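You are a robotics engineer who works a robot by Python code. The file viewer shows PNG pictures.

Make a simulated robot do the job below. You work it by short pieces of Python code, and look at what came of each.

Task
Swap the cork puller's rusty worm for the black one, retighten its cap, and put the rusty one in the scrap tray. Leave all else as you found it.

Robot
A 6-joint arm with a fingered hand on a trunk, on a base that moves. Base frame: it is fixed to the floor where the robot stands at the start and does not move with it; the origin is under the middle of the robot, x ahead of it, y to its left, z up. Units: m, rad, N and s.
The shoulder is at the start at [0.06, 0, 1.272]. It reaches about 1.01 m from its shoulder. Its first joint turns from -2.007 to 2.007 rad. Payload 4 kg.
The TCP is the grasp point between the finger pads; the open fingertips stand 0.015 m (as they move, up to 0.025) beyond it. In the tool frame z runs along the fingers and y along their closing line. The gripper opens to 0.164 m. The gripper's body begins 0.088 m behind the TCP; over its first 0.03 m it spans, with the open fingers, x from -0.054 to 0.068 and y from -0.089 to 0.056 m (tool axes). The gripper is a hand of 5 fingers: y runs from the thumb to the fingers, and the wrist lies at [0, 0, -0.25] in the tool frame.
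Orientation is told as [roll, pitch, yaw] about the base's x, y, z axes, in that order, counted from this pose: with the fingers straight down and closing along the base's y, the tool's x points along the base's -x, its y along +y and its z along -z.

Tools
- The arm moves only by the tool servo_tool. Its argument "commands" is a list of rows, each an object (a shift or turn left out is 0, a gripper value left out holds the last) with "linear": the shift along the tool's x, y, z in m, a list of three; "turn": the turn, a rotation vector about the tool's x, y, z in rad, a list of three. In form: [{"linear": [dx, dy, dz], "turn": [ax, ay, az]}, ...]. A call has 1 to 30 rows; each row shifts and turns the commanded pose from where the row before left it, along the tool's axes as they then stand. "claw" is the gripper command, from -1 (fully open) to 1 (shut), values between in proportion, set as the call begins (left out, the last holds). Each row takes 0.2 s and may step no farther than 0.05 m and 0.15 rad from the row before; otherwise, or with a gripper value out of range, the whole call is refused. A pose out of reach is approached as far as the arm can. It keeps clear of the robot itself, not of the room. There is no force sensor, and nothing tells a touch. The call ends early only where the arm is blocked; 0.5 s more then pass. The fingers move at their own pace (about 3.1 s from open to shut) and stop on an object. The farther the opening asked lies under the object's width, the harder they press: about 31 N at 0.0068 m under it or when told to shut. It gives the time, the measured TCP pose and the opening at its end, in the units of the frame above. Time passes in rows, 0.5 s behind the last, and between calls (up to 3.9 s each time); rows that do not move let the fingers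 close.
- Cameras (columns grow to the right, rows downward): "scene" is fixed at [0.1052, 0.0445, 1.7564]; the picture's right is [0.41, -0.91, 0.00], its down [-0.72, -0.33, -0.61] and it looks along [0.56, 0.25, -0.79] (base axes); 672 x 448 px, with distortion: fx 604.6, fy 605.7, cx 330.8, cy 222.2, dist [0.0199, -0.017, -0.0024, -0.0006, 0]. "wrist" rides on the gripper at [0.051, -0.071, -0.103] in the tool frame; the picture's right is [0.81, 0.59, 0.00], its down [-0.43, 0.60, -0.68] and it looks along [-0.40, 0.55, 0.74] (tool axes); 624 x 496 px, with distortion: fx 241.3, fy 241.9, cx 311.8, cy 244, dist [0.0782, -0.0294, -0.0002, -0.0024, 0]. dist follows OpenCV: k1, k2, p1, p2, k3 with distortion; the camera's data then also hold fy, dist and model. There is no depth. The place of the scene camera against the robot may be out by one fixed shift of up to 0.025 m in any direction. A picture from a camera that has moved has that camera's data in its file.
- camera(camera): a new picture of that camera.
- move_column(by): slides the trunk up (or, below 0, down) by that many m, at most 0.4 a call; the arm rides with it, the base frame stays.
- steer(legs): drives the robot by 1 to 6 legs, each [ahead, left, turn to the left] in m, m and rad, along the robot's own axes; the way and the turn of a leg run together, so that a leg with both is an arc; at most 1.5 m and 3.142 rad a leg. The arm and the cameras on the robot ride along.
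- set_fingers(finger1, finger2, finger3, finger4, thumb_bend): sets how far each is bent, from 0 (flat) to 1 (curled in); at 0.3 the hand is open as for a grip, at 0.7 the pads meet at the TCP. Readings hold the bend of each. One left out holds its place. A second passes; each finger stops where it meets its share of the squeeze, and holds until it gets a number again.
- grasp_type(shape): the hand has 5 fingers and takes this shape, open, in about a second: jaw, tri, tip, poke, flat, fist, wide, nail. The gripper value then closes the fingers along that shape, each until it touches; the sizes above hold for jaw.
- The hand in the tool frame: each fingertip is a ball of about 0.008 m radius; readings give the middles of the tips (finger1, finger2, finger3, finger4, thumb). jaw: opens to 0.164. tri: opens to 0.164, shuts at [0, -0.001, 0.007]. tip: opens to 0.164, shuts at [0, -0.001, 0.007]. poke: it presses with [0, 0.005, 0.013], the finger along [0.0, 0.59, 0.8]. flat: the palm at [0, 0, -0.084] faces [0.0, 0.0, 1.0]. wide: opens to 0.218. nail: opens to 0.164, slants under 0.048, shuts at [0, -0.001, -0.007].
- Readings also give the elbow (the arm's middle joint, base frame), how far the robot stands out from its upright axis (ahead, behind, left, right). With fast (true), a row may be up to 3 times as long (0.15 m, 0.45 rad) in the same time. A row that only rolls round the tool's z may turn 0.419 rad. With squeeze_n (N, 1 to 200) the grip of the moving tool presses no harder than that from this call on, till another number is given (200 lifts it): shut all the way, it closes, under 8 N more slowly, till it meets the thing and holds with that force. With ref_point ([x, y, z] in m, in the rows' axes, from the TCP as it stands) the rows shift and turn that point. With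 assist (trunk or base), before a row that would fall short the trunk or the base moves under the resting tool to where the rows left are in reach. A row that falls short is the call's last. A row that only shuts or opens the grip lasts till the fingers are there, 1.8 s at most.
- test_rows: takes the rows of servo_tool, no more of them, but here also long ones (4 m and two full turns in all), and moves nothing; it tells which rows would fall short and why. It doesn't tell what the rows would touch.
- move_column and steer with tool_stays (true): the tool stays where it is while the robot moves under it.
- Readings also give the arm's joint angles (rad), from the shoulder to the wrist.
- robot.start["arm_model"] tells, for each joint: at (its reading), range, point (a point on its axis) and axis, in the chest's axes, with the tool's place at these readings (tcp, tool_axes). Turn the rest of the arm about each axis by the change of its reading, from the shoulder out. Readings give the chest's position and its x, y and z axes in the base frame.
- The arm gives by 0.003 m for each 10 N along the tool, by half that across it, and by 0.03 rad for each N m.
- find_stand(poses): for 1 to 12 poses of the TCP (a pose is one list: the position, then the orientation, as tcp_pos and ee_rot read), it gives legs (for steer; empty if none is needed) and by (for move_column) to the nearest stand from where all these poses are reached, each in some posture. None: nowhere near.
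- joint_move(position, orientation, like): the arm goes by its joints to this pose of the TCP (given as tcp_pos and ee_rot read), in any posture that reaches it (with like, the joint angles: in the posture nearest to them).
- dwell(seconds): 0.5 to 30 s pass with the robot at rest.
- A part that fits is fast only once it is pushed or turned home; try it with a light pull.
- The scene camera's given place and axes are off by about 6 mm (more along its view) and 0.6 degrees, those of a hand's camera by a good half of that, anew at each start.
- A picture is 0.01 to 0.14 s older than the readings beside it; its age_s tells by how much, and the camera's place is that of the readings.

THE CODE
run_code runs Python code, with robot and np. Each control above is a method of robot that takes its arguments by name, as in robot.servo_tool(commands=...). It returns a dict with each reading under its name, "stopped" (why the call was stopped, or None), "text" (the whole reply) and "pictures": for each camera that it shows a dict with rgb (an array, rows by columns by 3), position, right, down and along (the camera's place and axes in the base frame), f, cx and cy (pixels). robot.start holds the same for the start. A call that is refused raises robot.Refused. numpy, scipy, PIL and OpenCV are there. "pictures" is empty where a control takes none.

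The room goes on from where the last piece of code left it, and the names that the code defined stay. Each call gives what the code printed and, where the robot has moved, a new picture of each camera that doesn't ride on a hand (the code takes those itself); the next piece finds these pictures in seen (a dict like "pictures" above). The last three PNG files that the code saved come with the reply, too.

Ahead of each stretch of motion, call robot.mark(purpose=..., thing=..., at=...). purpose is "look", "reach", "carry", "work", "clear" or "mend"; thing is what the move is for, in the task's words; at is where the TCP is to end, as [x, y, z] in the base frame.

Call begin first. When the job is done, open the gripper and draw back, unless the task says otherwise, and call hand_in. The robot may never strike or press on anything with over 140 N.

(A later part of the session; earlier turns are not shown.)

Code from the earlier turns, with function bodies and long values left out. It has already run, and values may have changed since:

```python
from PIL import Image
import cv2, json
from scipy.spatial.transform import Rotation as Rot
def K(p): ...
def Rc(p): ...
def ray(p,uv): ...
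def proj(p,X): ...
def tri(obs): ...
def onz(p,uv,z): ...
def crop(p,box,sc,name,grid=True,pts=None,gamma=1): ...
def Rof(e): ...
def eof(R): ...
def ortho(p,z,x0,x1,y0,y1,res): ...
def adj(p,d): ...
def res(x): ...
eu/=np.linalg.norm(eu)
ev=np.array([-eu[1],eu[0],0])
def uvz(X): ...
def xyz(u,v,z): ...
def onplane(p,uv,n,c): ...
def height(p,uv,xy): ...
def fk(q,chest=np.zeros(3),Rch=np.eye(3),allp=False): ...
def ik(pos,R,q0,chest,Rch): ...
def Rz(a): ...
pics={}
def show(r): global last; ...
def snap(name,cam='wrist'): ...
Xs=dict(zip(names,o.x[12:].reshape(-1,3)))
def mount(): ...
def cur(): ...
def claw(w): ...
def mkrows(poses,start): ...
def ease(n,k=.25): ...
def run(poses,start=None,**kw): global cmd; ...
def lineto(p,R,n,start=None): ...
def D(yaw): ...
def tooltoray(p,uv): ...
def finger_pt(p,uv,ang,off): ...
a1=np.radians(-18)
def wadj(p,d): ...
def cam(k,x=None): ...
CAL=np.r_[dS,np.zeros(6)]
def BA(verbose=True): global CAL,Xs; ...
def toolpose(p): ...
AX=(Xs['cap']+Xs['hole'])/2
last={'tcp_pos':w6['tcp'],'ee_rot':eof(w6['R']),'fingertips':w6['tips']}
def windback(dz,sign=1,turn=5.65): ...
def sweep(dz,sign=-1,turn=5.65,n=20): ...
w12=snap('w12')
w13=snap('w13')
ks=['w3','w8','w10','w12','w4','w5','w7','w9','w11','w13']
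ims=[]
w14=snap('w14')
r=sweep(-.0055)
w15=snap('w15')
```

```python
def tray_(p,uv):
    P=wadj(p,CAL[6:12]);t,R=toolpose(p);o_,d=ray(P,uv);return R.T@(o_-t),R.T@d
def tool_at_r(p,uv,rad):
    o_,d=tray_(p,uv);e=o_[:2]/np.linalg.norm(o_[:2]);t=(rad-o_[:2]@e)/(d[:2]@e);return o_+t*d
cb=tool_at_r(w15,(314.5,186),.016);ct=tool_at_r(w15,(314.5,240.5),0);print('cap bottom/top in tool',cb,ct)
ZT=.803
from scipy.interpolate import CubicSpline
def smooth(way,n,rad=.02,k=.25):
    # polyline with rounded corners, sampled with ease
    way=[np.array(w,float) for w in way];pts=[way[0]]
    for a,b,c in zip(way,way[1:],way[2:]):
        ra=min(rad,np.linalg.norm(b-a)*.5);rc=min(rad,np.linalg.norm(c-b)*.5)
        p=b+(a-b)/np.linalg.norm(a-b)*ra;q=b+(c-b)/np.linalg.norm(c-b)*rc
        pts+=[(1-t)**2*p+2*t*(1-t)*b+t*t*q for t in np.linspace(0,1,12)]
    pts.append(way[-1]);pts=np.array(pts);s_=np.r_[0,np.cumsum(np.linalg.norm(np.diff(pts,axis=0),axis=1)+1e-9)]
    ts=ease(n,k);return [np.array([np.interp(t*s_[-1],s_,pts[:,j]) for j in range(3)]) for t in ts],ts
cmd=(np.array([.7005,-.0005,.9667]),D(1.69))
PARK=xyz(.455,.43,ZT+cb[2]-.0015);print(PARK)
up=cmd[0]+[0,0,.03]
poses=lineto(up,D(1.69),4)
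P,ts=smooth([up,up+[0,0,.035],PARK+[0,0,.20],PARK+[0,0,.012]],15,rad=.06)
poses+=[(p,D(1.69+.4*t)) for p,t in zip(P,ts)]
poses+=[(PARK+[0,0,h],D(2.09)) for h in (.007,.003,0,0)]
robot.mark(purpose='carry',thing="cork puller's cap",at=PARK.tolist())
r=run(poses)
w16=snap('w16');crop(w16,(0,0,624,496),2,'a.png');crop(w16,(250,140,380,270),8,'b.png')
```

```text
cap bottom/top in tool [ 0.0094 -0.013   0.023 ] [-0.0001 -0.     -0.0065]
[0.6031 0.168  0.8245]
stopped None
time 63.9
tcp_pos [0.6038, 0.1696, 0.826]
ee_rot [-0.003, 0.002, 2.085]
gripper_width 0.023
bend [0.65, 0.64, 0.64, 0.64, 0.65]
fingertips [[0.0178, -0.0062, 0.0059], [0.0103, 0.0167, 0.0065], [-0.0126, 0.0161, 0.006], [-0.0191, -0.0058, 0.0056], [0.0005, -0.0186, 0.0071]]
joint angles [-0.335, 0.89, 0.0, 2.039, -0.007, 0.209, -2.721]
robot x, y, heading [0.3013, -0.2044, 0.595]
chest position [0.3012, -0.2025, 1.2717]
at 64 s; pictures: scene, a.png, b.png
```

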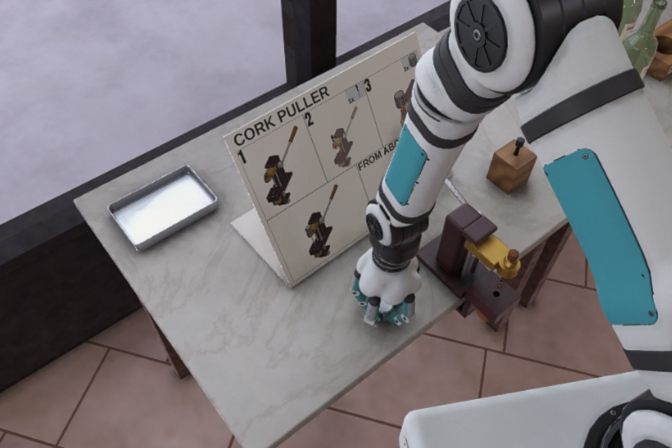

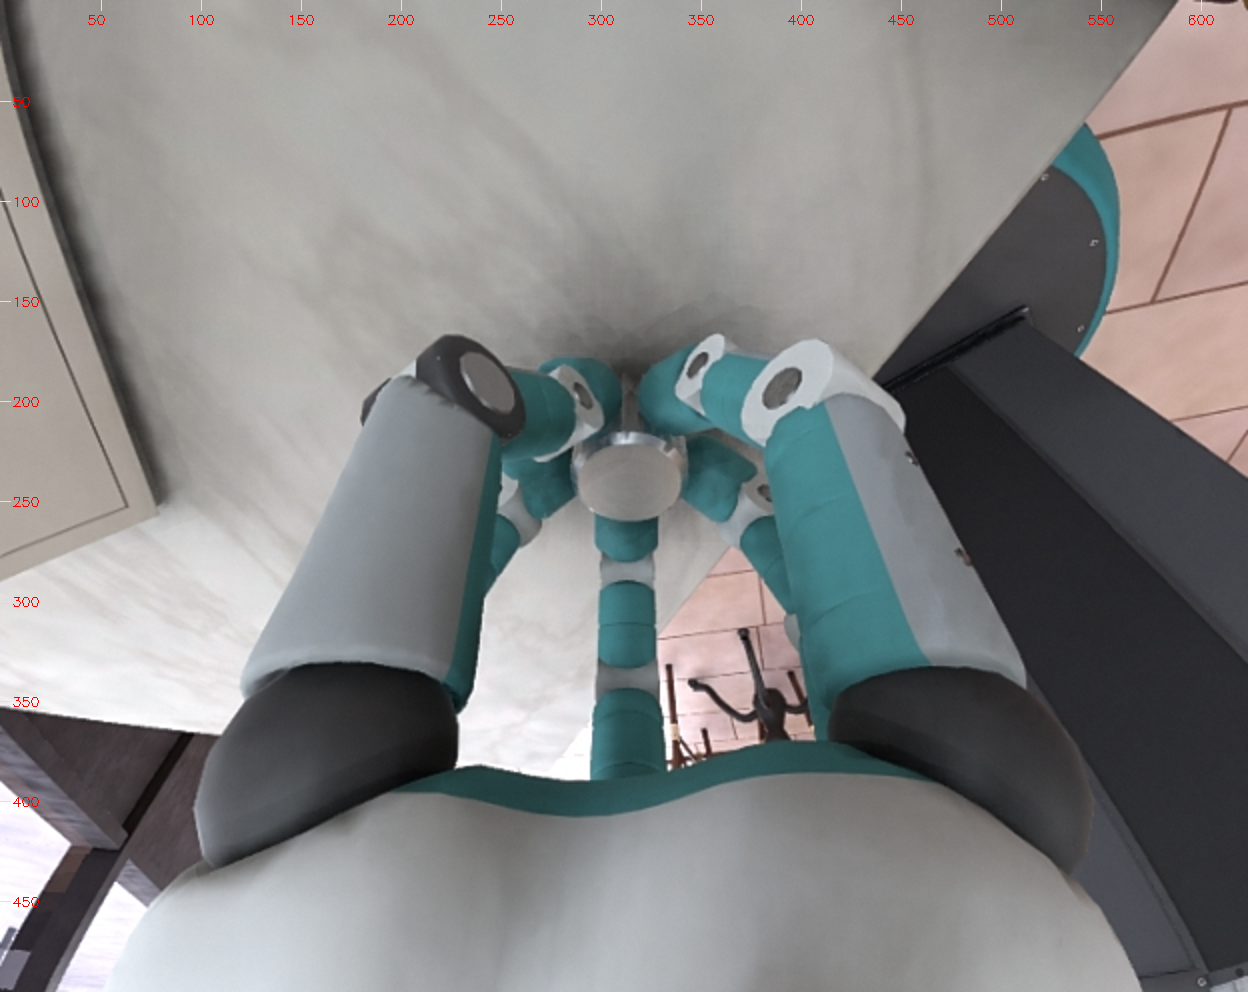

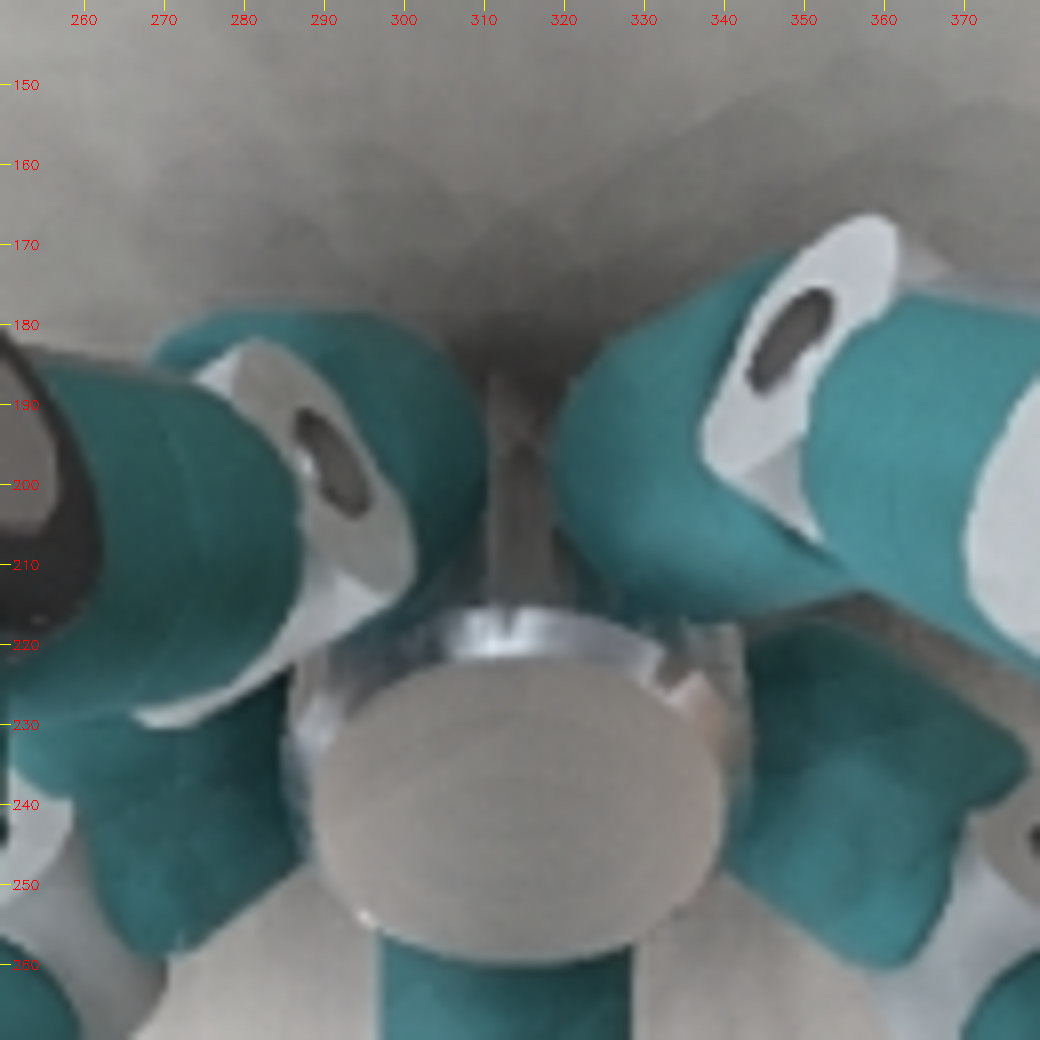

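```python
s3=dict(seen['scene']);pics['s3']=s3
crop(w16,(50,230,110,290),12,'a.png',pts=proj(cam('w16'),Xs['cardL']))
crop(s3,(480,235,540,305),14,'b.png',gamma=.7)
print(toolpose(w16)[0],height(cam('w16'),(79,257.3),Xs['cardL']))
SC=cam('s3')
for n,uv in dict(top=(513.7,253),).items():print(n,height(SC,uv,AX))
print(proj(SC,np.array([[AX[0],AX[1],z] for z in (.93,.94,.95,.96)])))
```

```text
[0.6049 0.1699 0.8263] (np.float64(0.8055903665293587), np.float64(0.0011803193298901816))
top (np.float64(0.9554959075596969), np.float64(0.0006282122519235586))
[[509.39   261.9431]
 [510.9069 258.4196]
 [512.4497 254.8364]
 [514.019  251.1921]]
at 64 s; pictures: a.png, b.png
```

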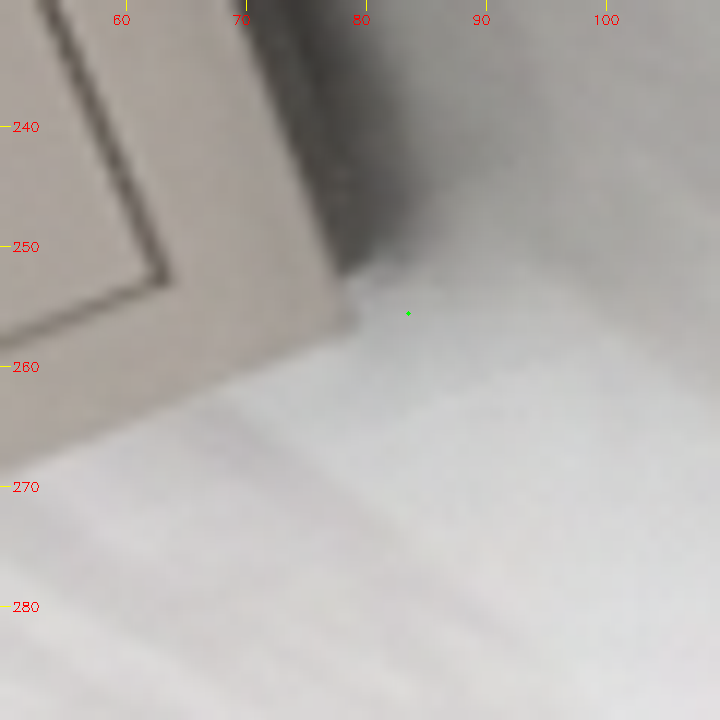

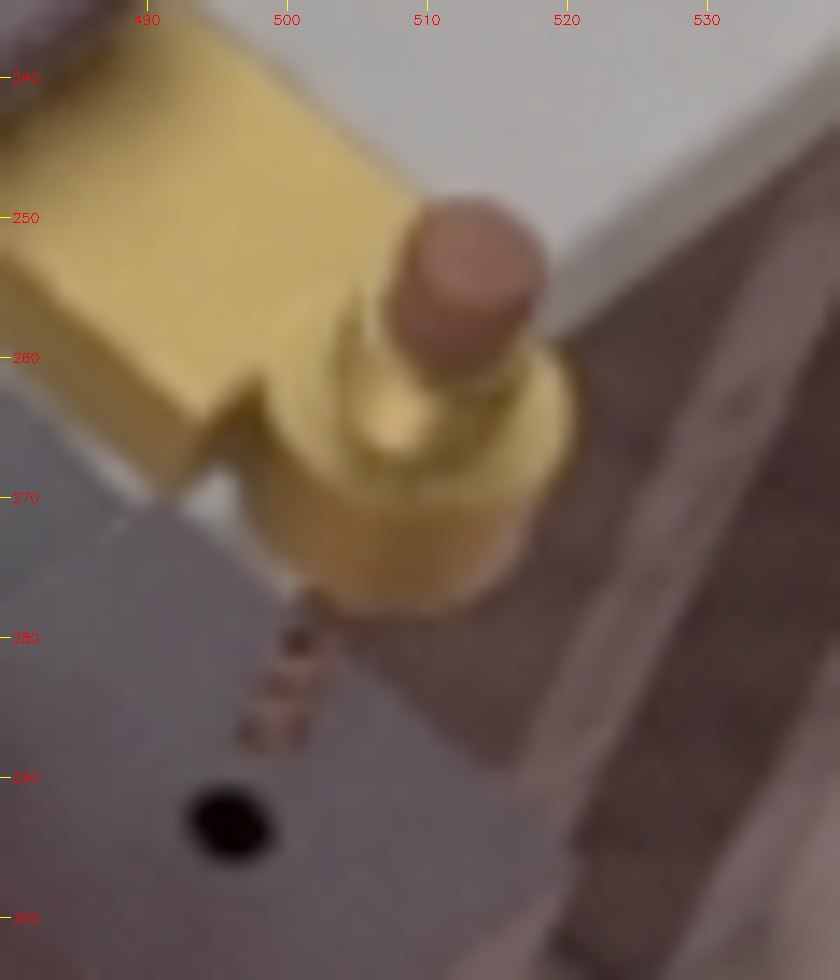

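```python
r=run([(PARK+[0,0,-.0025],D(2.09))]*2);
robot.mark(purpose='clear',thing="cork puller's cap",at=(PARK+[0,0,.05]).tolist())
r=run([(PARK+[0,0,h],D(2.09)) for h in (-.0025,-.002,0,.008,.025)],claw=claw(.046))
YW=1.78
hov=np.array([AX[0]-.0005,AX[1]-.0005,.985])
P,ts=smooth([cmd[0],PARK+[0,0,.19],hov+[0,0,.03],hov],14,rad=.06,k=.2)
robot.mark(purpose='reach',thing="rusty worm",at=[float(AX[0]),float(AX[1]),.957])
r=run([(p,D(2.09+(YW-2.09)*t)) for p,t in zip(P,ts)],claw=claw(.038))
w17=snap('w17');print(toolpose(w17)[0]);crop(w17,(250,110,380,270),8,'a.png',pts=proj(cam('w17'),np.array([[AX[0],AX[1],z] for z in (.832,.93,.942,.9555)])))
```

```text
stopped None
time 64.8
tcp_pos [0.6039, 0.1696, 0.8255]
ee_rot [-0.005, 0.0, 2.083]
gripper_width 0.023
bend [0.65, 0.64, 0.64, 0.65, 0.65]
fingertips [[0.0178, -0.0062, 0.0059], [0.012, 0.0163, 0.0061], [-0.0115, 0.0179, 0.0065], [-0.0191, -0.0049, 0.0055], [0.0005, -0.0186, 0.0071]]
joint angles [-0.335, 0.892, 0.0, 2.037, -0.002, 0.206, -2.724]
robot x, y, heading [0.3013, -0.2044, 0.595]
chest position [0.3009, -0.2029, 1.2717]
stopped None
time 67.3
tcp_pos [0.605, 0.169, 0.8487]
ee_rot [-0.003, 0.002, 2.083]
gripper_width 0.0481
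bend [0.59, 0.59, 0.59, 0.59, 0.58]
fingertips [[0.03, -0.0086, 0.0056], [0.0193, 0.025, 0.0072], [-0.0178, 0.0251, 0.0061], [-0.0293, -0.0099, 0.0061], [0.0, -0.0306, 0.0056]]
joint angles [-0.337, 0.826, 0.0, 2.066, -0.007, 0.244, -2.719]
robot x, y, heading [0.3013, -0.2044, 0.595]
chest position [0.3011, -0.2026, 1.2716]
stopped None
time 70.4
tcp_pos [0.699, -0.0019, 0.9842]
ee_rot [-0.005, -0.003, 1.776]
gripper_width 0.0374
bend [0.61, 0.61, 0.61, 0.61, 0.61]
fingertips [[0.0258, -0.0083, 0.0071], [0.0161, 0.021, 0.0066], [-0.016, 0.0223, 0.0075], [-0.0246, -0.0075, 0.0062], [-0.0004, -0.027, 0.0066]]
joint angles [0.141, 0.398, 0.0, 2.288, 0.005, 0.45, -2.899]
robot x, y, heading [0.3013, -0.2044, 0.595]
chest position [0.3023, -0.204, 1.2721]
[ 0.6988 -0.0011  0.985 ]
at 70 s; pictures: scene, a.png
```

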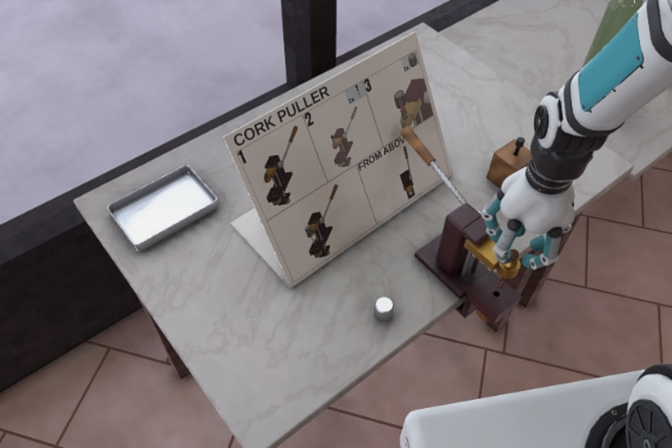

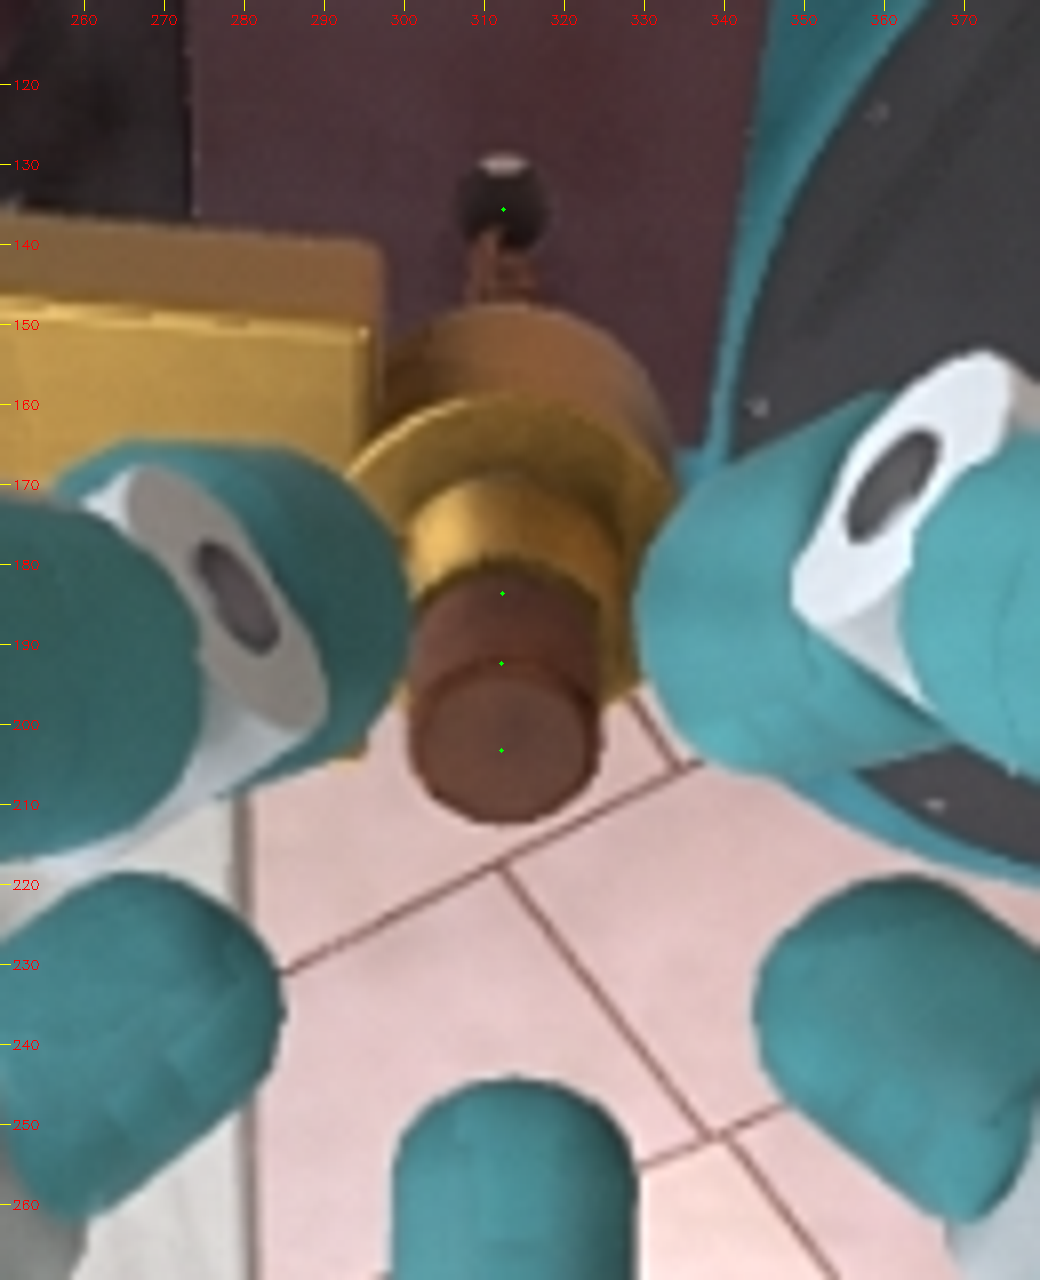

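```python
def tool_at_z(p,uv,z):
    o_,d=tray_(p,uv);return o_+d*(z-o_[2])/d[2]
t17,R17=toolpose(w17)
ht=tool_at_z(w17,(312.4,202.9),t17[2]-.9555);print('head top in tool',ht,'world',t17+R17@ht)
for n,uv,rad in [('head bottom',(312.4,181),.008),('boss top',(312.6,179.3),.01),('boss bottom',(313,168.7),.01),('ring top',(313,158.8),.018),('ring bottom',(313,147.7),.018),('tip',(311,138),0.003)]:
    print(n,t17+R17@tool_at_r(w17,uv,rad))
print('dia',np.linalg.norm(tool_at_z(w17,(300.3,201),ht[2]+.001)-tool_at_z(w17,(324.6,201),ht[2]+.001)))
off=R17@ht;G=cmd[0]+np.array([off[0],off[1],0]);G[2]=.9555;print(G)
r=run(lineto(G,D(YW),5),claw=claw(.03))
r=robot.servo_tool(commands=[{'linear':[0,0,0]}],claw=1,squeeze_n=15);show(r)
w18=snap('w18');print(toolpose(w18)[0]);crop(w18,(250,120,380,280),8,'a.png')
```

```text
head top in tool [-0.0006 -0.001   0.0295] world [ 0.6997 -0.0001  0.9555]
head bottom [ 0.7066 -0.0032  0.9408]
boss top [ 0.7084 -0.0041  0.9423]
boss bottom [ 0.7083 -0.0043  0.9269]
ring top [ 0.7156 -0.0076  0.9293]
ring bottom [ 0.7156 -0.0076  0.9102]
tip [0.7027 0.0002 0.8468]
dia 0.015679922241637195
[0.6999 0.0006 0.9555]
stopped None
time 71.6
tcp_pos [0.7005, 0.0017, 0.9556]
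ee_rot [-0.007, -0.004, 1.777]
gripper_width 0.0288
bend [0.63, 0.63, 0.63, 0.63, 0.63]
fingertips [[0.0211, -0.007, 0.0054], [0.0133, 0.0179, 0.0059], [-0.0137, 0.0184, 0.0065], [-0.0212, -0.0068, 0.0062], [0.0004, -0.0229, 0.0071]]
joint angles [0.138, 0.482, 0.0, 2.272, 0.003, 0.38, -2.896]
robot x, y, heading [0.3013, -0.2044, 0.595]
chest position [0.3024, -0.204, 1.2721]
stopped None
time 72.9
tcp_pos [0.7004, 0.0017, 0.9558]
ee_rot [-0.007, -0.004, 1.777]
gripper_width 0.0112
bend [0.68, 0.67, 0.68, 0.68, 0.67]
fingertips [[0.0132, -0.0035, 0.006], [0.0082, 0.011, 0.0055], [-0.0077, 0.0112, 0.0058], [-0.0126, -0.0038, 0.006], [0.0, -0.0133, 0.0061]]
joint angles [0.138, 0.482, 0.0, 2.272, 0.003, 0.38, -2.894]
robot x, y, heading [0.3013, -0.2044, 0.595]
chest position [0.3023, -0.204, 1.272]
[0.6986 0.0001 0.9579]
at 73 s; pictures: scene, a.png
```

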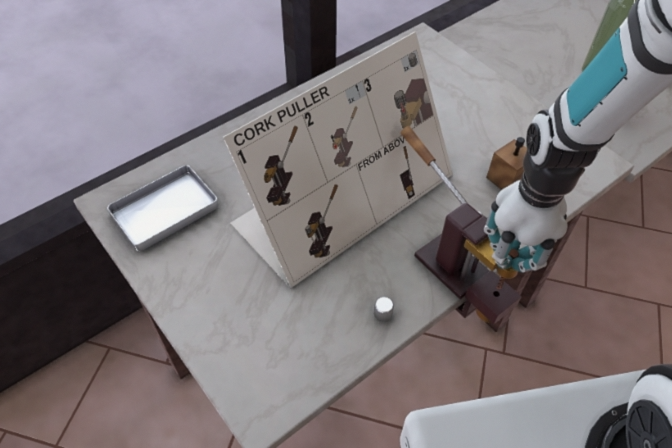

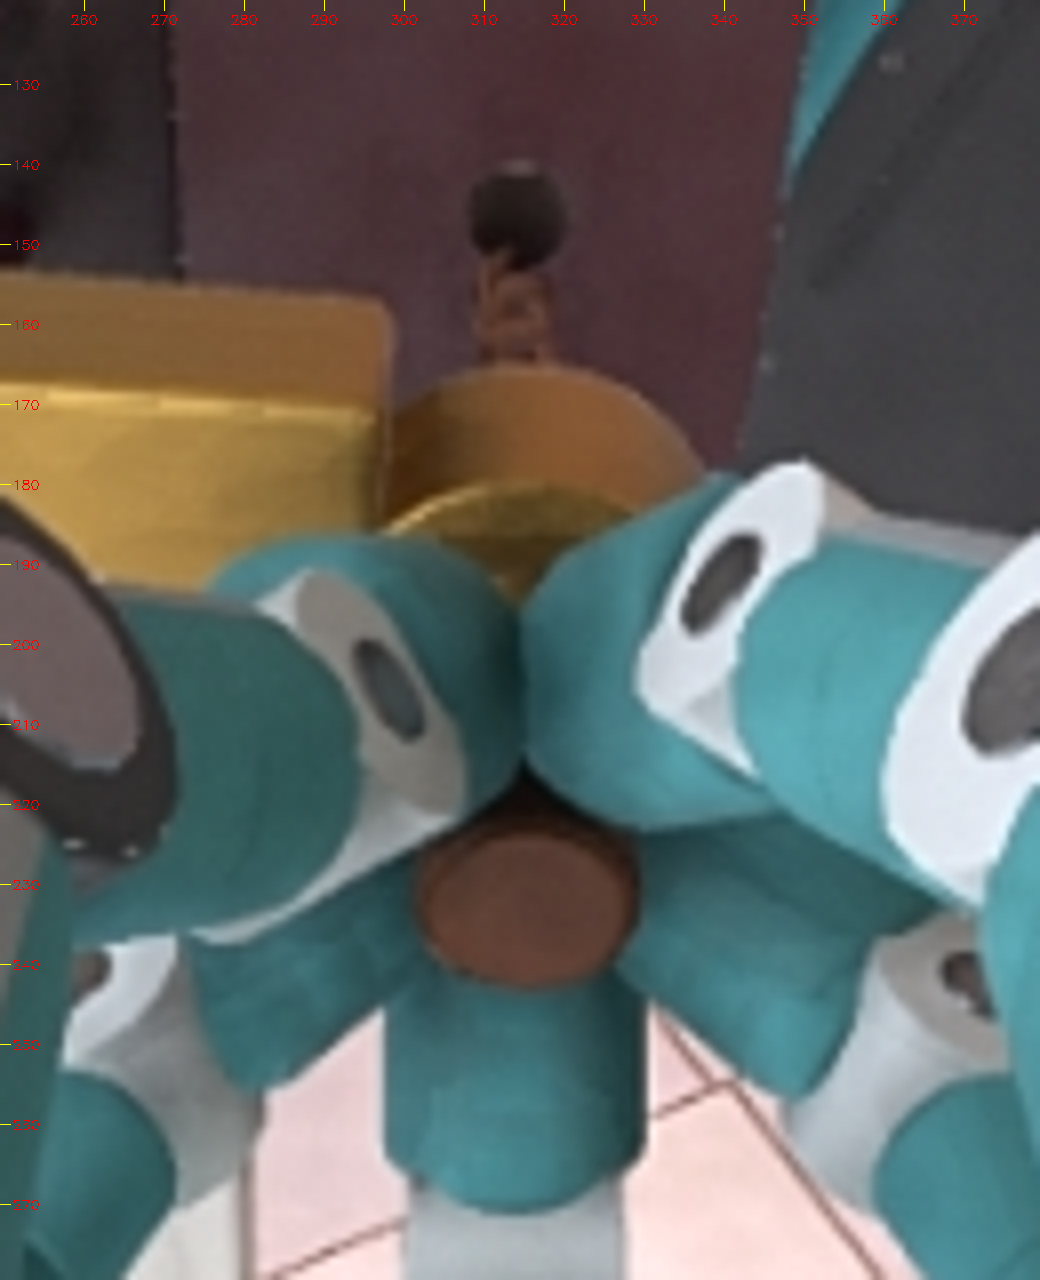

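```python
robot.mark(purpose='carry',thing="rusty worm",at=(G+[0,0,.11]).tolist())
r=run(lineto(G+[0,0,.11],D(YW),11))
w19=snap('w19');print(toolpose(w19)[0]);crop(w19,(260,100,370,260),8,'a.png',gamma=.8)
s4=dict(robot.camera(camera='scene')['pictures']['scene']);pics['s4']=s4;crop(s4,(490,190,560,290),12,'b.png',gamma=.8)
```

```text
stopped None
time 75.8
tcp_pos [0.6993, 0.0004, 1.0656]
ee_rot [0.0, -0.001, 1.776]
gripper_width 0.0113
bend [0.68, 0.68, 0.68, 0.68, 0.67]
fingertips [[0.0132, -0.0035, 0.006], [0.0082, 0.011, 0.0055], [-0.0077, 0.0112, 0.0058], [-0.0126, -0.0038, 0.006], [0.0001, -0.012, 0.0056]]
joint angles [0.138, 0.201, 0.0, 2.274, 0.002, 0.667, -2.892]
robot x, y, heading [0.3013, -0.2044, 0.595]
chest position [0.3019, -0.2041, 1.2721]
[0.6991 0.0013 1.0671]
at 76 s; pictures: scene, a.png, b.png
```

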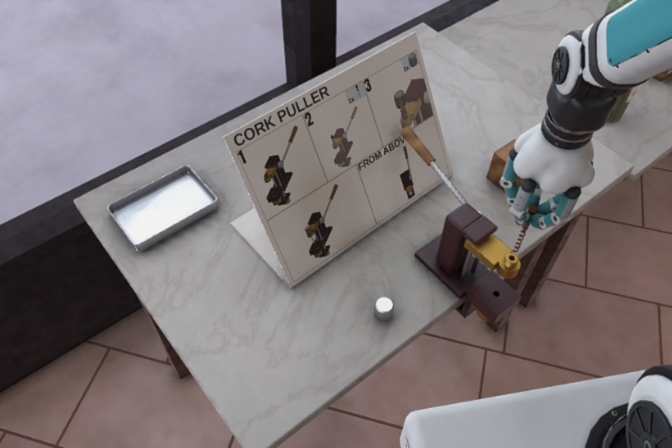

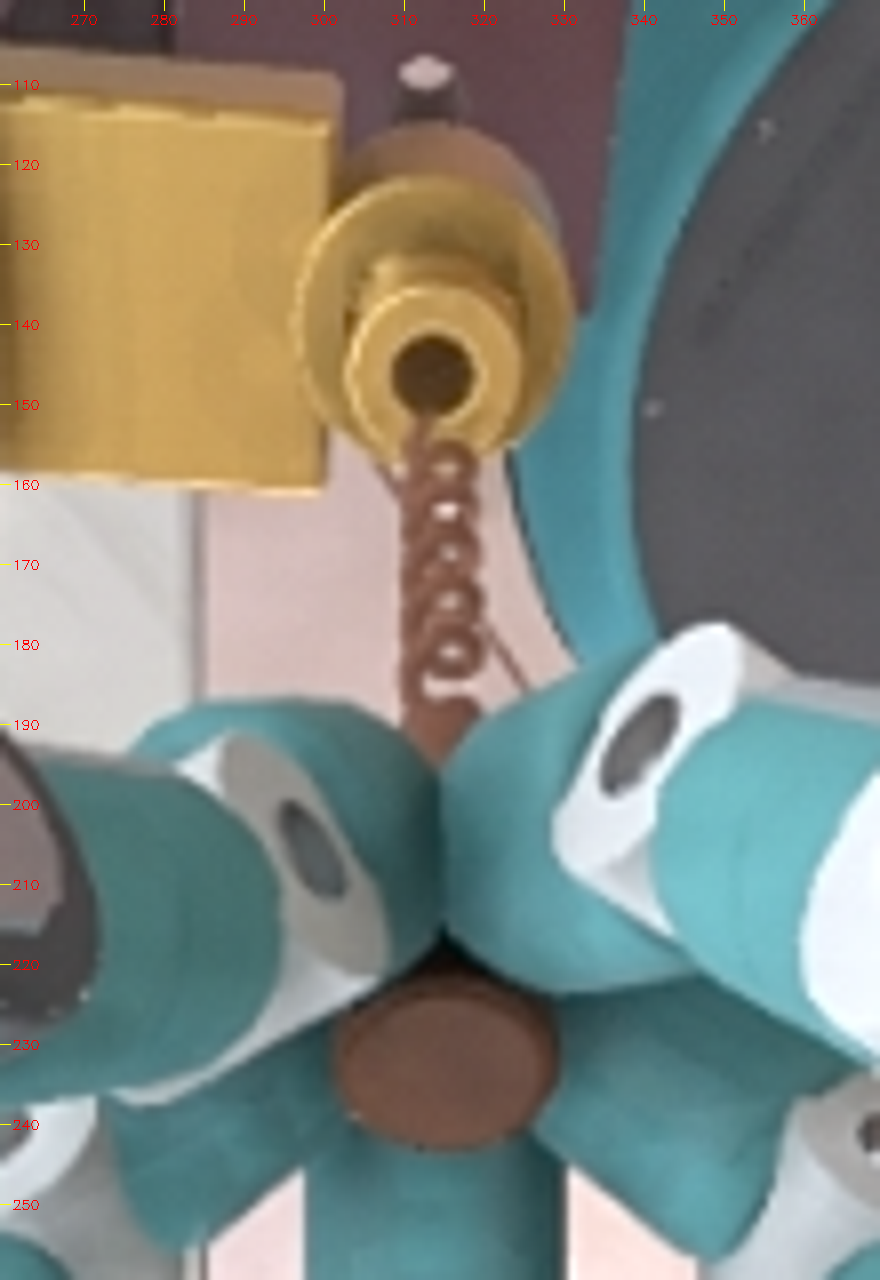

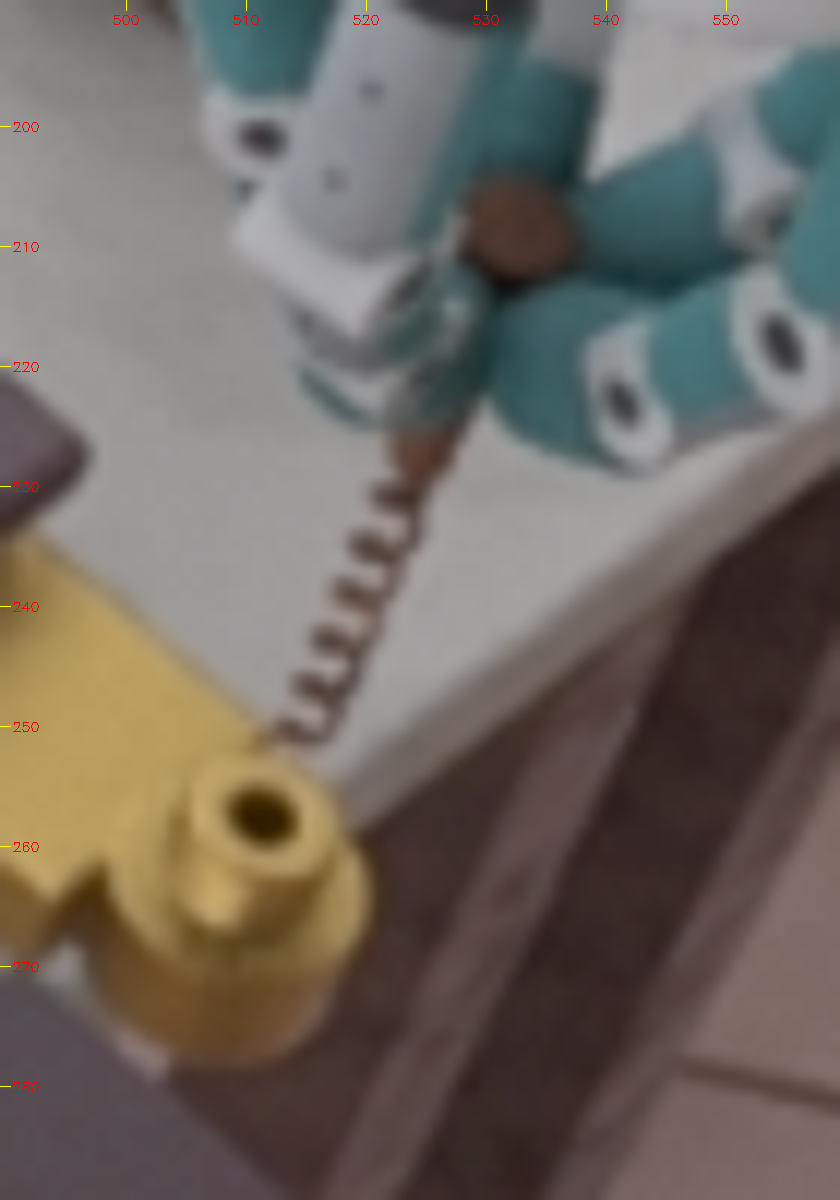

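```python
print('finger',[finger_pt(wadj(w19,CAL[6:12]),uv,a1,of) for uv,of in [((339.5,192.5),.009),((379,203),.0105)]])
CH=np.array([.3013,-.2042,1.272]);RCH=Rz(.595)
def handpts(w,worm=0):
    r0=w/2+.008;f=(r0-.0135)/(.036-.0135)
    prof=[(r0,.0065,.0105),(.031+f*.022,-.007-f*.002,.011),(.052+f*.013,-.036-f*.005,.012),(.043,-.088,.013)]
    out=[]
    for a in np.radians([-18,54,126,198,270]):
        for (r1,z1,s1),(r2,z2,s2) in zip(prof,prof[1:]):
            for t in np.linspace(0,1,4):out.append([(r1+(r2-r1)*t)*np.cos(a),(r1+(r2-r1)*t)*np.sin(a),z1+(z2-z1)*t,s1+(s2-s1)*t])
        out+=[[.04*np.cos(a),.04*np.sin(a),z,.018] for z in(-.1,-.12)]
    out+=[[0,0,z,.05] for z in(-.14,-.18,-.22,-.25)]+[[.0513,-.0707,-.11,.025]]
    if worm:out+=[[0,0,z,.0045] for z in np.linspace(.02,worm-.003,8)]
    return np.array(out)
def boxd(P,lo,hi): return np.linalg.norm(np.maximum(0,np.maximum(np.array(lo)-P,P-np.array(hi))),axis=1)
def clear(p,R,w,worm=0,q=None,ch=None,rch=None):
    H=handpts(w,worm);P=p+H[:,:3]@R.T;rad=H[:,3]
    if q is not None:
        J=fk(q,CH if ch is None else ch,RCH if rch is None else rch,True)[2]
        A=np.array([J[3]+(J[5]-J[3])*t for t in np.linspace(0,1,9)]);P=np.vstack([P,A]);rad=np.r_[rad,[.06]*9]
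    U=np.stack([P@eu,P@ev,P[:,2]],1);o_={}
    o_['table']=boxd(U,(.13,.365,.78),(1.09,1.0,.803))
    o_['column']=boxd(U,(.592,.378,.8),(.68,.47,.952));o_['lever']=boxd(U,(.655,.42,.89),(.69,.65,.965))
    o_['carr']=boxd(U,(.588,.29,.8),(.648,.38,.943));o_['cap']=boxd(U,(.439,.414,.8),(.471,.446,.834))
    o_['block']=boxd(U,(.826,.478,.8),(.886,.538,.875))
    a=np.arctan2(.165,.257);c,s_=np.cos(a),np.sin(a);L=np.stack([U[:,0],(U[:,1]-.569)*c-(U[:,2]-.803)*s_,(U[:,1]-.569)*s_+(U[:,2]-.803)*c],1)
    o_['card']=boxd(L,(.355,0,0),(.777,.005,.308))
    return {k:float((v-rad).min()) for k,v in o_.items()}
def check(poses,w,worm=0,q=None,ch=None,rch=None):
    q=np.array(q if q is not None else last['joint angles']);m={};Q=[];em=0
    for p,R in poses:
        q,e=ik(p,R,q,CH if ch is None else ch,RCH if rch is None else rch);Q.append(q);em=max(em,e)
        for k,v in clear(p,R,w,worm,q,ch,rch).items():m[k]=round(min(m.get(k,9),v),4)
    Q=np.array(Q);print(m,'ikerr',round(em,5));print('qmin',Q.min(0),'\nqmax',Q.max(0),'\nqend',Q[-1],'\nmaxstep',np.abs(np.diff(Q,axis=0)).max(0))
    rows=mkrows(poses,cmd);print(len(rows),'rows',max(np.linalg.norm(r_['linear']) for r_ in rows),max(np.linalg.norm(r_['turn']) for r_ in rows))
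SH=CH+RCH@np.array([.0586,0,0])
H=xyz(.255,.53,0);d=H-SH;d[2]=0;print(np.linalg.norm(d));d/=np.linalg.norm(d);azd=np.arctan2(d[1],d[0])
yawL=azd-1.571+2.90
for th in (60,62,64,66,68):
    Rl=Rot.from_rotvec(np.cross([0,0,-1],d)*np.radians(th)).as_matrix()@D(yawL)
    z=ZT+.107*np.cos(np.radians(th))+.004*np.sin(np.radians(th));p=H+[0,0,z]
    q,e=ik(p,Rl,[-.7,1,0,2,0,-1,-2.9],CH,RCH)
    print(th,round(z-ZT,4),round(clear(p,Rl,.011)['table'],4),round(clear(p,Rl,.04)['table'],4),q,round(e,4))
```

```text
finger [(np.float64(0.03302078784305452), np.float64(-0.009355955753186554)), (np.float64(0.04946813040557038), np.float64(-0.03962084042764205))]
0.5354197469816303
60 0.057 0.0213 0.0139 [-0.7451  1.1221  0.      2.1547  0.0009 -1.1815 -2.8991] 0.0
62 0.0538 0.0161 0.0097 [-0.7452  1.1554  0.      2.1411  0.001  -1.2361 -2.8991] 0.0
64 0.0505 0.011 0.0054 [-0.7452  1.1893  0.      2.1254  0.001  -1.2892 -2.8991] 0.0
66 0.0472 0.0058 0.0 [-0.7452  1.2237  0.      2.1077  0.0011 -1.3409 -2.8991] 0.0
68 0.0438 0.0006 -0.0054 [-0.7453  1.2585  0.      2.0881  0.0011 -1.3909 -2.899 ] 0.0
at 76 s; pictures: none, as the robot has not moved
```

```python
TH=np.radians(64);axl=np.cross([0,0,-1],d)
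def Rlay(t,ty=None): return Rot.from_rotvec(axl*TH*t).as_matrix()@D(YW+(yawL-YW)*(t if ty is None else ty))
LAY=H+[0,0,ZT+.0505]
P,ts=smooth([cmd[0],cmd[0]+[-.02,.005,.018],xyz(.36,.40,1.03),H+[0,0,.93],LAY+[0,0,.012]],22,rad=.12,k=.2)
def ss(t,a,b): x=np.clip((t-a)/(b-a),0,1);return x*x*(3-2*x)
poses=[]
for p,t in zip(P,ts):
    az=np.arctan2(*(p-SH)[1::-1]);dd=np.array([np.cos(az),np.sin(az),0])
    poses.append((p,Rot.from_rotvec(np.cross([0,0,-1],dd)*TH*ss(t,.2,1.0)).as_matrix()@D(az-1.571+2.895)))
Rend=poses[-1][1]
poses+=[(LAY+[0,0,h],Rend) for h in(.007,.003,0)]
check(poses,.011,.108)
```

```text
{'table': -0.0, 'column': 0.0485, 'lever': 0.0984, 'carr': 0.0178, 'cap': 0.101, 'block': 0.2721, 'card': 0.0797} ikerr 1e-05
qmin [-0.7452  0.1351  0.      2.1254 -0.0027 -1.2892 -2.8962] 
qmax [ 0.1283  1.1893  0.      2.5656  0.0025  0.6848 -2.8911] 
qend [-0.7452  1.1893  0.      2.1254  0.001  -1.2892 -2.8941] 
maxstep [0.0753 0.1247 0.     0.0787 0.0051 0.2048 0.0051]
25 rows 0.027736106372930166 0.11946709336973432
at 76 s; pictures: none, as the robot has not moved
```

```python
P,ts=smooth([cmd[0],cmd[0]+[-.02,.008,.016],xyz(.34,.49,1.03),H+[0,0,.92],LAY+[0,0,.012]],22,rad=.12,k=.2)
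poses=[]
for p,t in zip(P,ts):
    az=np.arctan2(*(p-SH)[1::-1]);dd=np.array([np.cos(az),np.sin(az),0])
    poses.append((p,Rot.from_rotvec(np.cross([0,0,-1],dd)*TH*ss(t,.3,1.05)/ss(1,.3,1.05)).as_matrix()@D(az-1.571+2.895)))
Rend=poses[-1][1]
poses+=[(LAY+[0,0,h],Rend) for h in(.007,.003,0)]
check(poses,.011,.108)
t=robot.test_rows(commands=mkrows(poses,cmd));print(t['text'])
```

```text
{'table': -0.0, 'column': 0.0405, 'lever': 0.098, 'carr': 0.0173, 'cap': 0.1045, 'block': 0.2719, 'card': 0.075} ikerr 0.0
qmin [-0.7452  0.1577  0.      2.1254 -0.0022 -1.2892 -2.8953] 
qmax [ 0.1263  1.1893  0.      2.3897  0.0014  0.6831 -2.8917] 
qend [-0.7452  1.1893  0.      2.1254  0.001  -1.2892 -2.8941] 
maxstep [0.0715 0.1363 0.     0.0614 0.0037 0.2278 0.0036]
25 rows 0.02762674471573206 0.12565298575247286
every row is in reach
fingertips at the last pose, as now bent (base frame): [[0.49, 0.354, 0.851], [0.481, 0.35, 0.839], [0.466, 0.355, 0.842], [0.467, 0.362, 0.856], [0.481, 0.361, 0.86]]
at 76 s; pictures: scene
```

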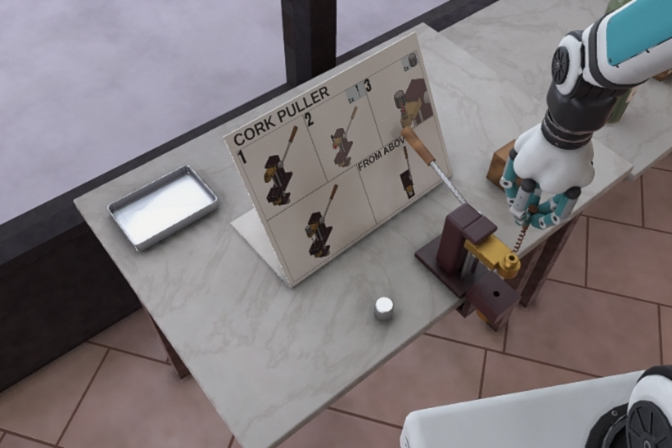

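```python
robot.mark(purpose='carry',thing="rusty worm",at=LAY.tolist())
r=run(poses)
w20=snap('w20');print(toolpose(w20)[0],eof(Rend));crop(w20,(0,0,624,496),2,'a.png')
s5=dict(robot.camera(camera='scene')['pictures']['scene']);pics['s5']=s5;crop(s5,(170,240,330,400),6,'b.png',gamma=.8)
```

```text
stopped None
time 81.2
tcp_pos [0.4757, 0.3522, 0.8523]
ee_rot [-1.109, -0.217, 2.793]
gripper_width 0.0112
bend [0.68, 0.68, 0.68, 0.68, 0.67]
fingertips [[0.0119, -0.0048, 0.0054], [0.0082, 0.011, 0.0055], [-0.007, 0.0112, 0.0063], [-0.0126, -0.0038, 0.006], [0.0001, -0.012, 0.0056]]
joint angles [-0.744, 1.19, 0.0, 2.124, 0.007, -1.295, -2.896]
robot x, y, heading [0.3013, -0.2044, 0.595]
chest position [0.3001, -0.2024, 1.2705]
[0.4742 0.3515 0.8527] [-1.1048 -0.2214  2.7997]
at 81 s; pictures: scene, a.png, b.png
```

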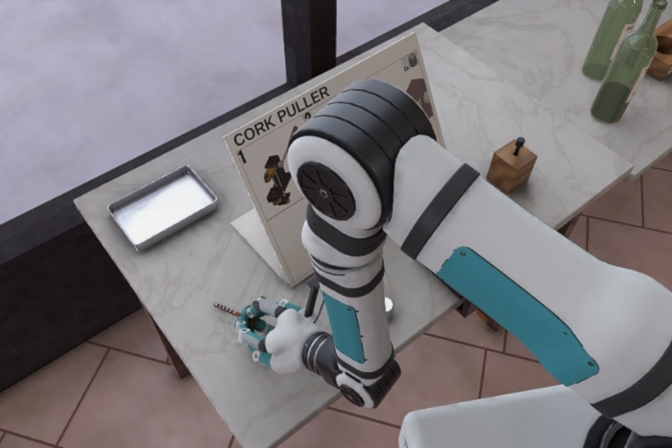

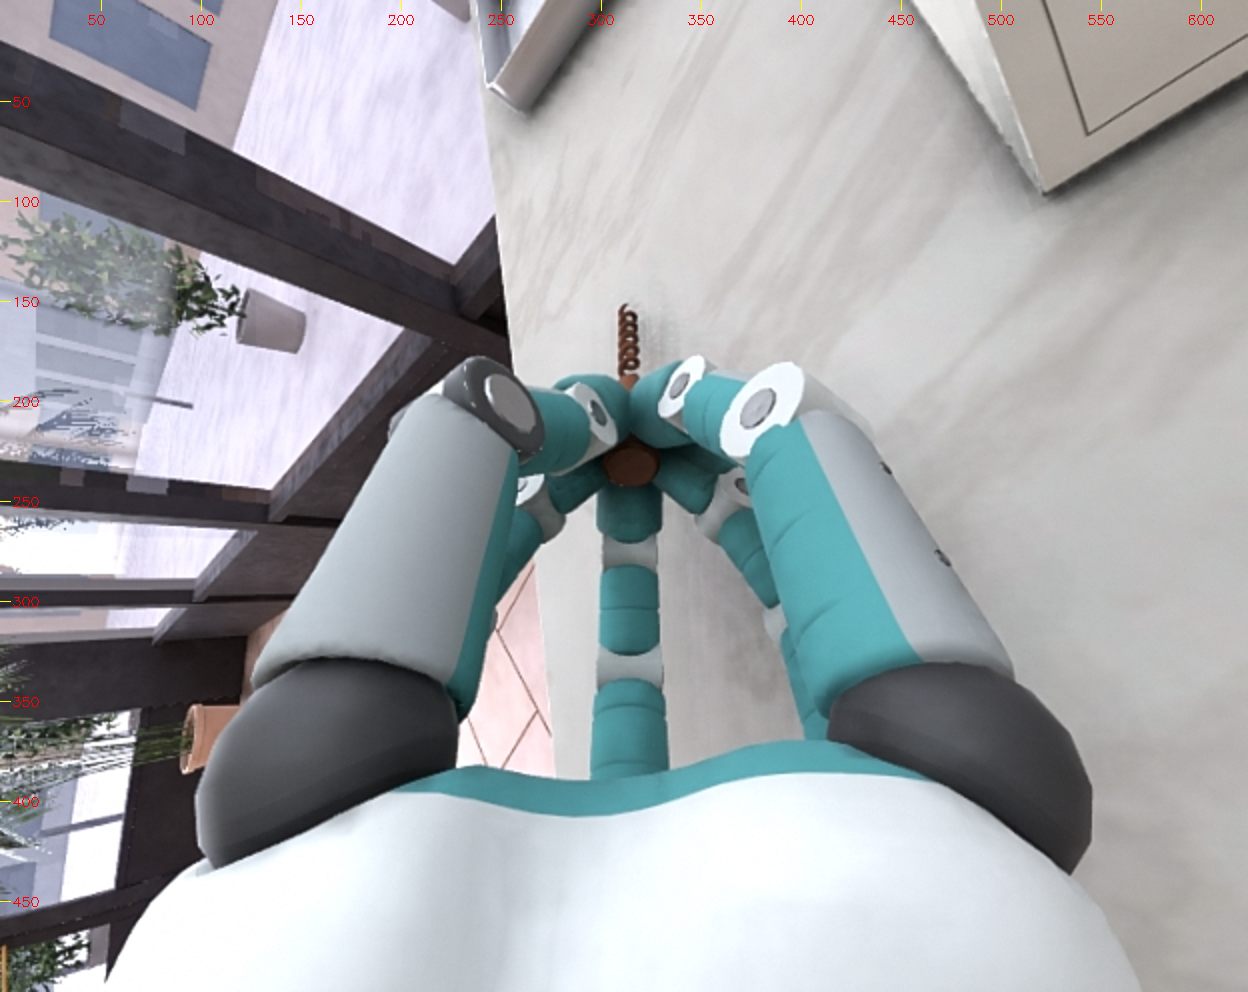

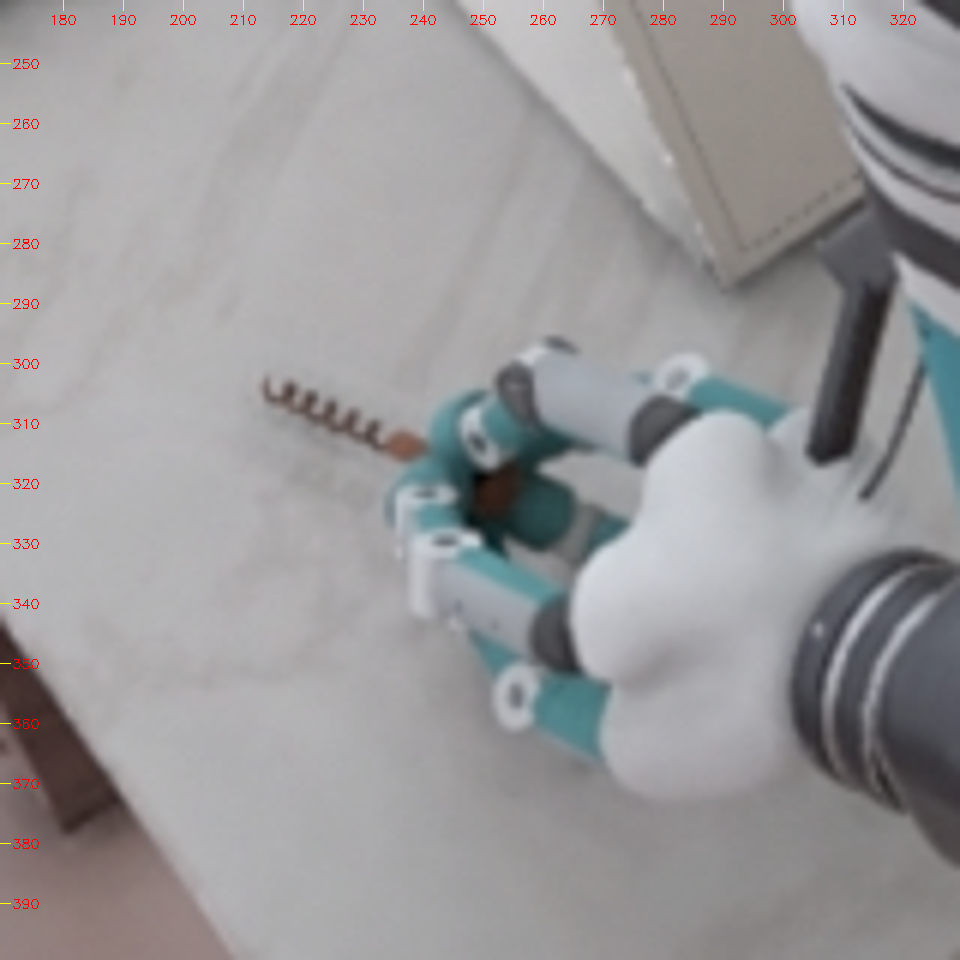

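```python
print('tip',tri([(cam('w20'),(312.5,151.5)),(cam('s5'),(213.5,302.5))]))
Tp=LAY+Rend@np.array([0,0,.105]);Bt=np.array([0,.017,.0065]);B0=LAY+Rend@Bt;L0=np.linalg.norm(B0-Tp)
def lowpose(th,dl):
    R=Rot.from_rotvec(axl*(np.radians(th)-TH)).as_matrix()@Rend
    p=LAY.copy();p[2]-=clear(p,R,.044)['table']-.0025
    if clear(p,R,.044)['table']<.001: pass
    B=p+R@Bt;hz=np.sqrt((L0+dl)**2-(B[2]-Tp[2])**2)
    p[:2]+=(Tp[:2]-d[:2]*hz)-B[:2];return p,R
pL,RL=lowpose(47,.002);print(pL-LAY,(pL+RL@Bt)[2]-ZT,B0[2]-ZT,clear(pL,RL,.044))
poses=[(LAY,Rend)]*2+lineto(pL,RL,6)
check(poses,.025)
r=run(poses,claw=claw(.024))
w21=snap('w21');crop(w21,(230,120,400,300),6,'a.png',gamma=.7)
s6=dict(robot.camera(camera='scene')['pictures']['scene']);crop(s6,(190,270,310,370),8,'b.png',gamma=.7)
```

```text
tip (array([0.4976, 0.4448, 0.8073]), [0.0015, 0.0015])
[ 0.0042 -0.0003 -0.0108] 0.02322909119474592 0.032834056814671775 {'table': 0.002499999999999957, 'column': 0.23548407882993214, 'lever': 0.29566891366466025, 'carr': 0.24183155325973066, 'cap': 0.12930929437057753, 'block': 0.4737445246374982, 'card': 0.059860016773368}
{'table': 0.0082, 'column': 0.2283, 'lever': 0.2915, 'carr': 0.2173, 'cap': 0.1218, 'block': 0.4685, 'card': 0.0673} ikerr 0.0
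qmin [-0.7452  1.0387  0.      2.1254 -0.0108 -1.2892 -2.8949] 
qmax [-0.7332  1.1893  0.      2.1387  0.001  -0.8429 -2.8941] 
qend [-0.7332  1.0387  0.      2.1264 -0.0108 -0.8429 -2.8945] 
maxstep [0.0026 0.0337 0.     0.0064 0.0025 0.0926 0.0004]
8 rows 0.002329917230090076 0.05973945761859787
stopped None
time 84.0
tcp_pos [0.4793, 0.3504, 0.8407]
ee_rot [-0.807, -0.174, 2.734]
gripper_width 0.0237
bend [0.64, 0.64, 0.64, 0.64, 0.64]
fingertips [[0.0189, -0.0055, 0.007], [0.0126, 0.0168, 0.0063], [-0.0122, 0.0156, 0.0056], [-0.0199, -0.0058, 0.0076], [-0.0003, -0.0197, 0.0071]]
joint angles [-0.733, 1.035, 0.0, 2.129, -0.003, -0.845, -2.901]
robot x, y, heading [0.3013, -0.2044, 0.595]
chest position [0.3001, -0.2024, 1.2705]
at 84 s; pictures: scene, a.png, b.png
```

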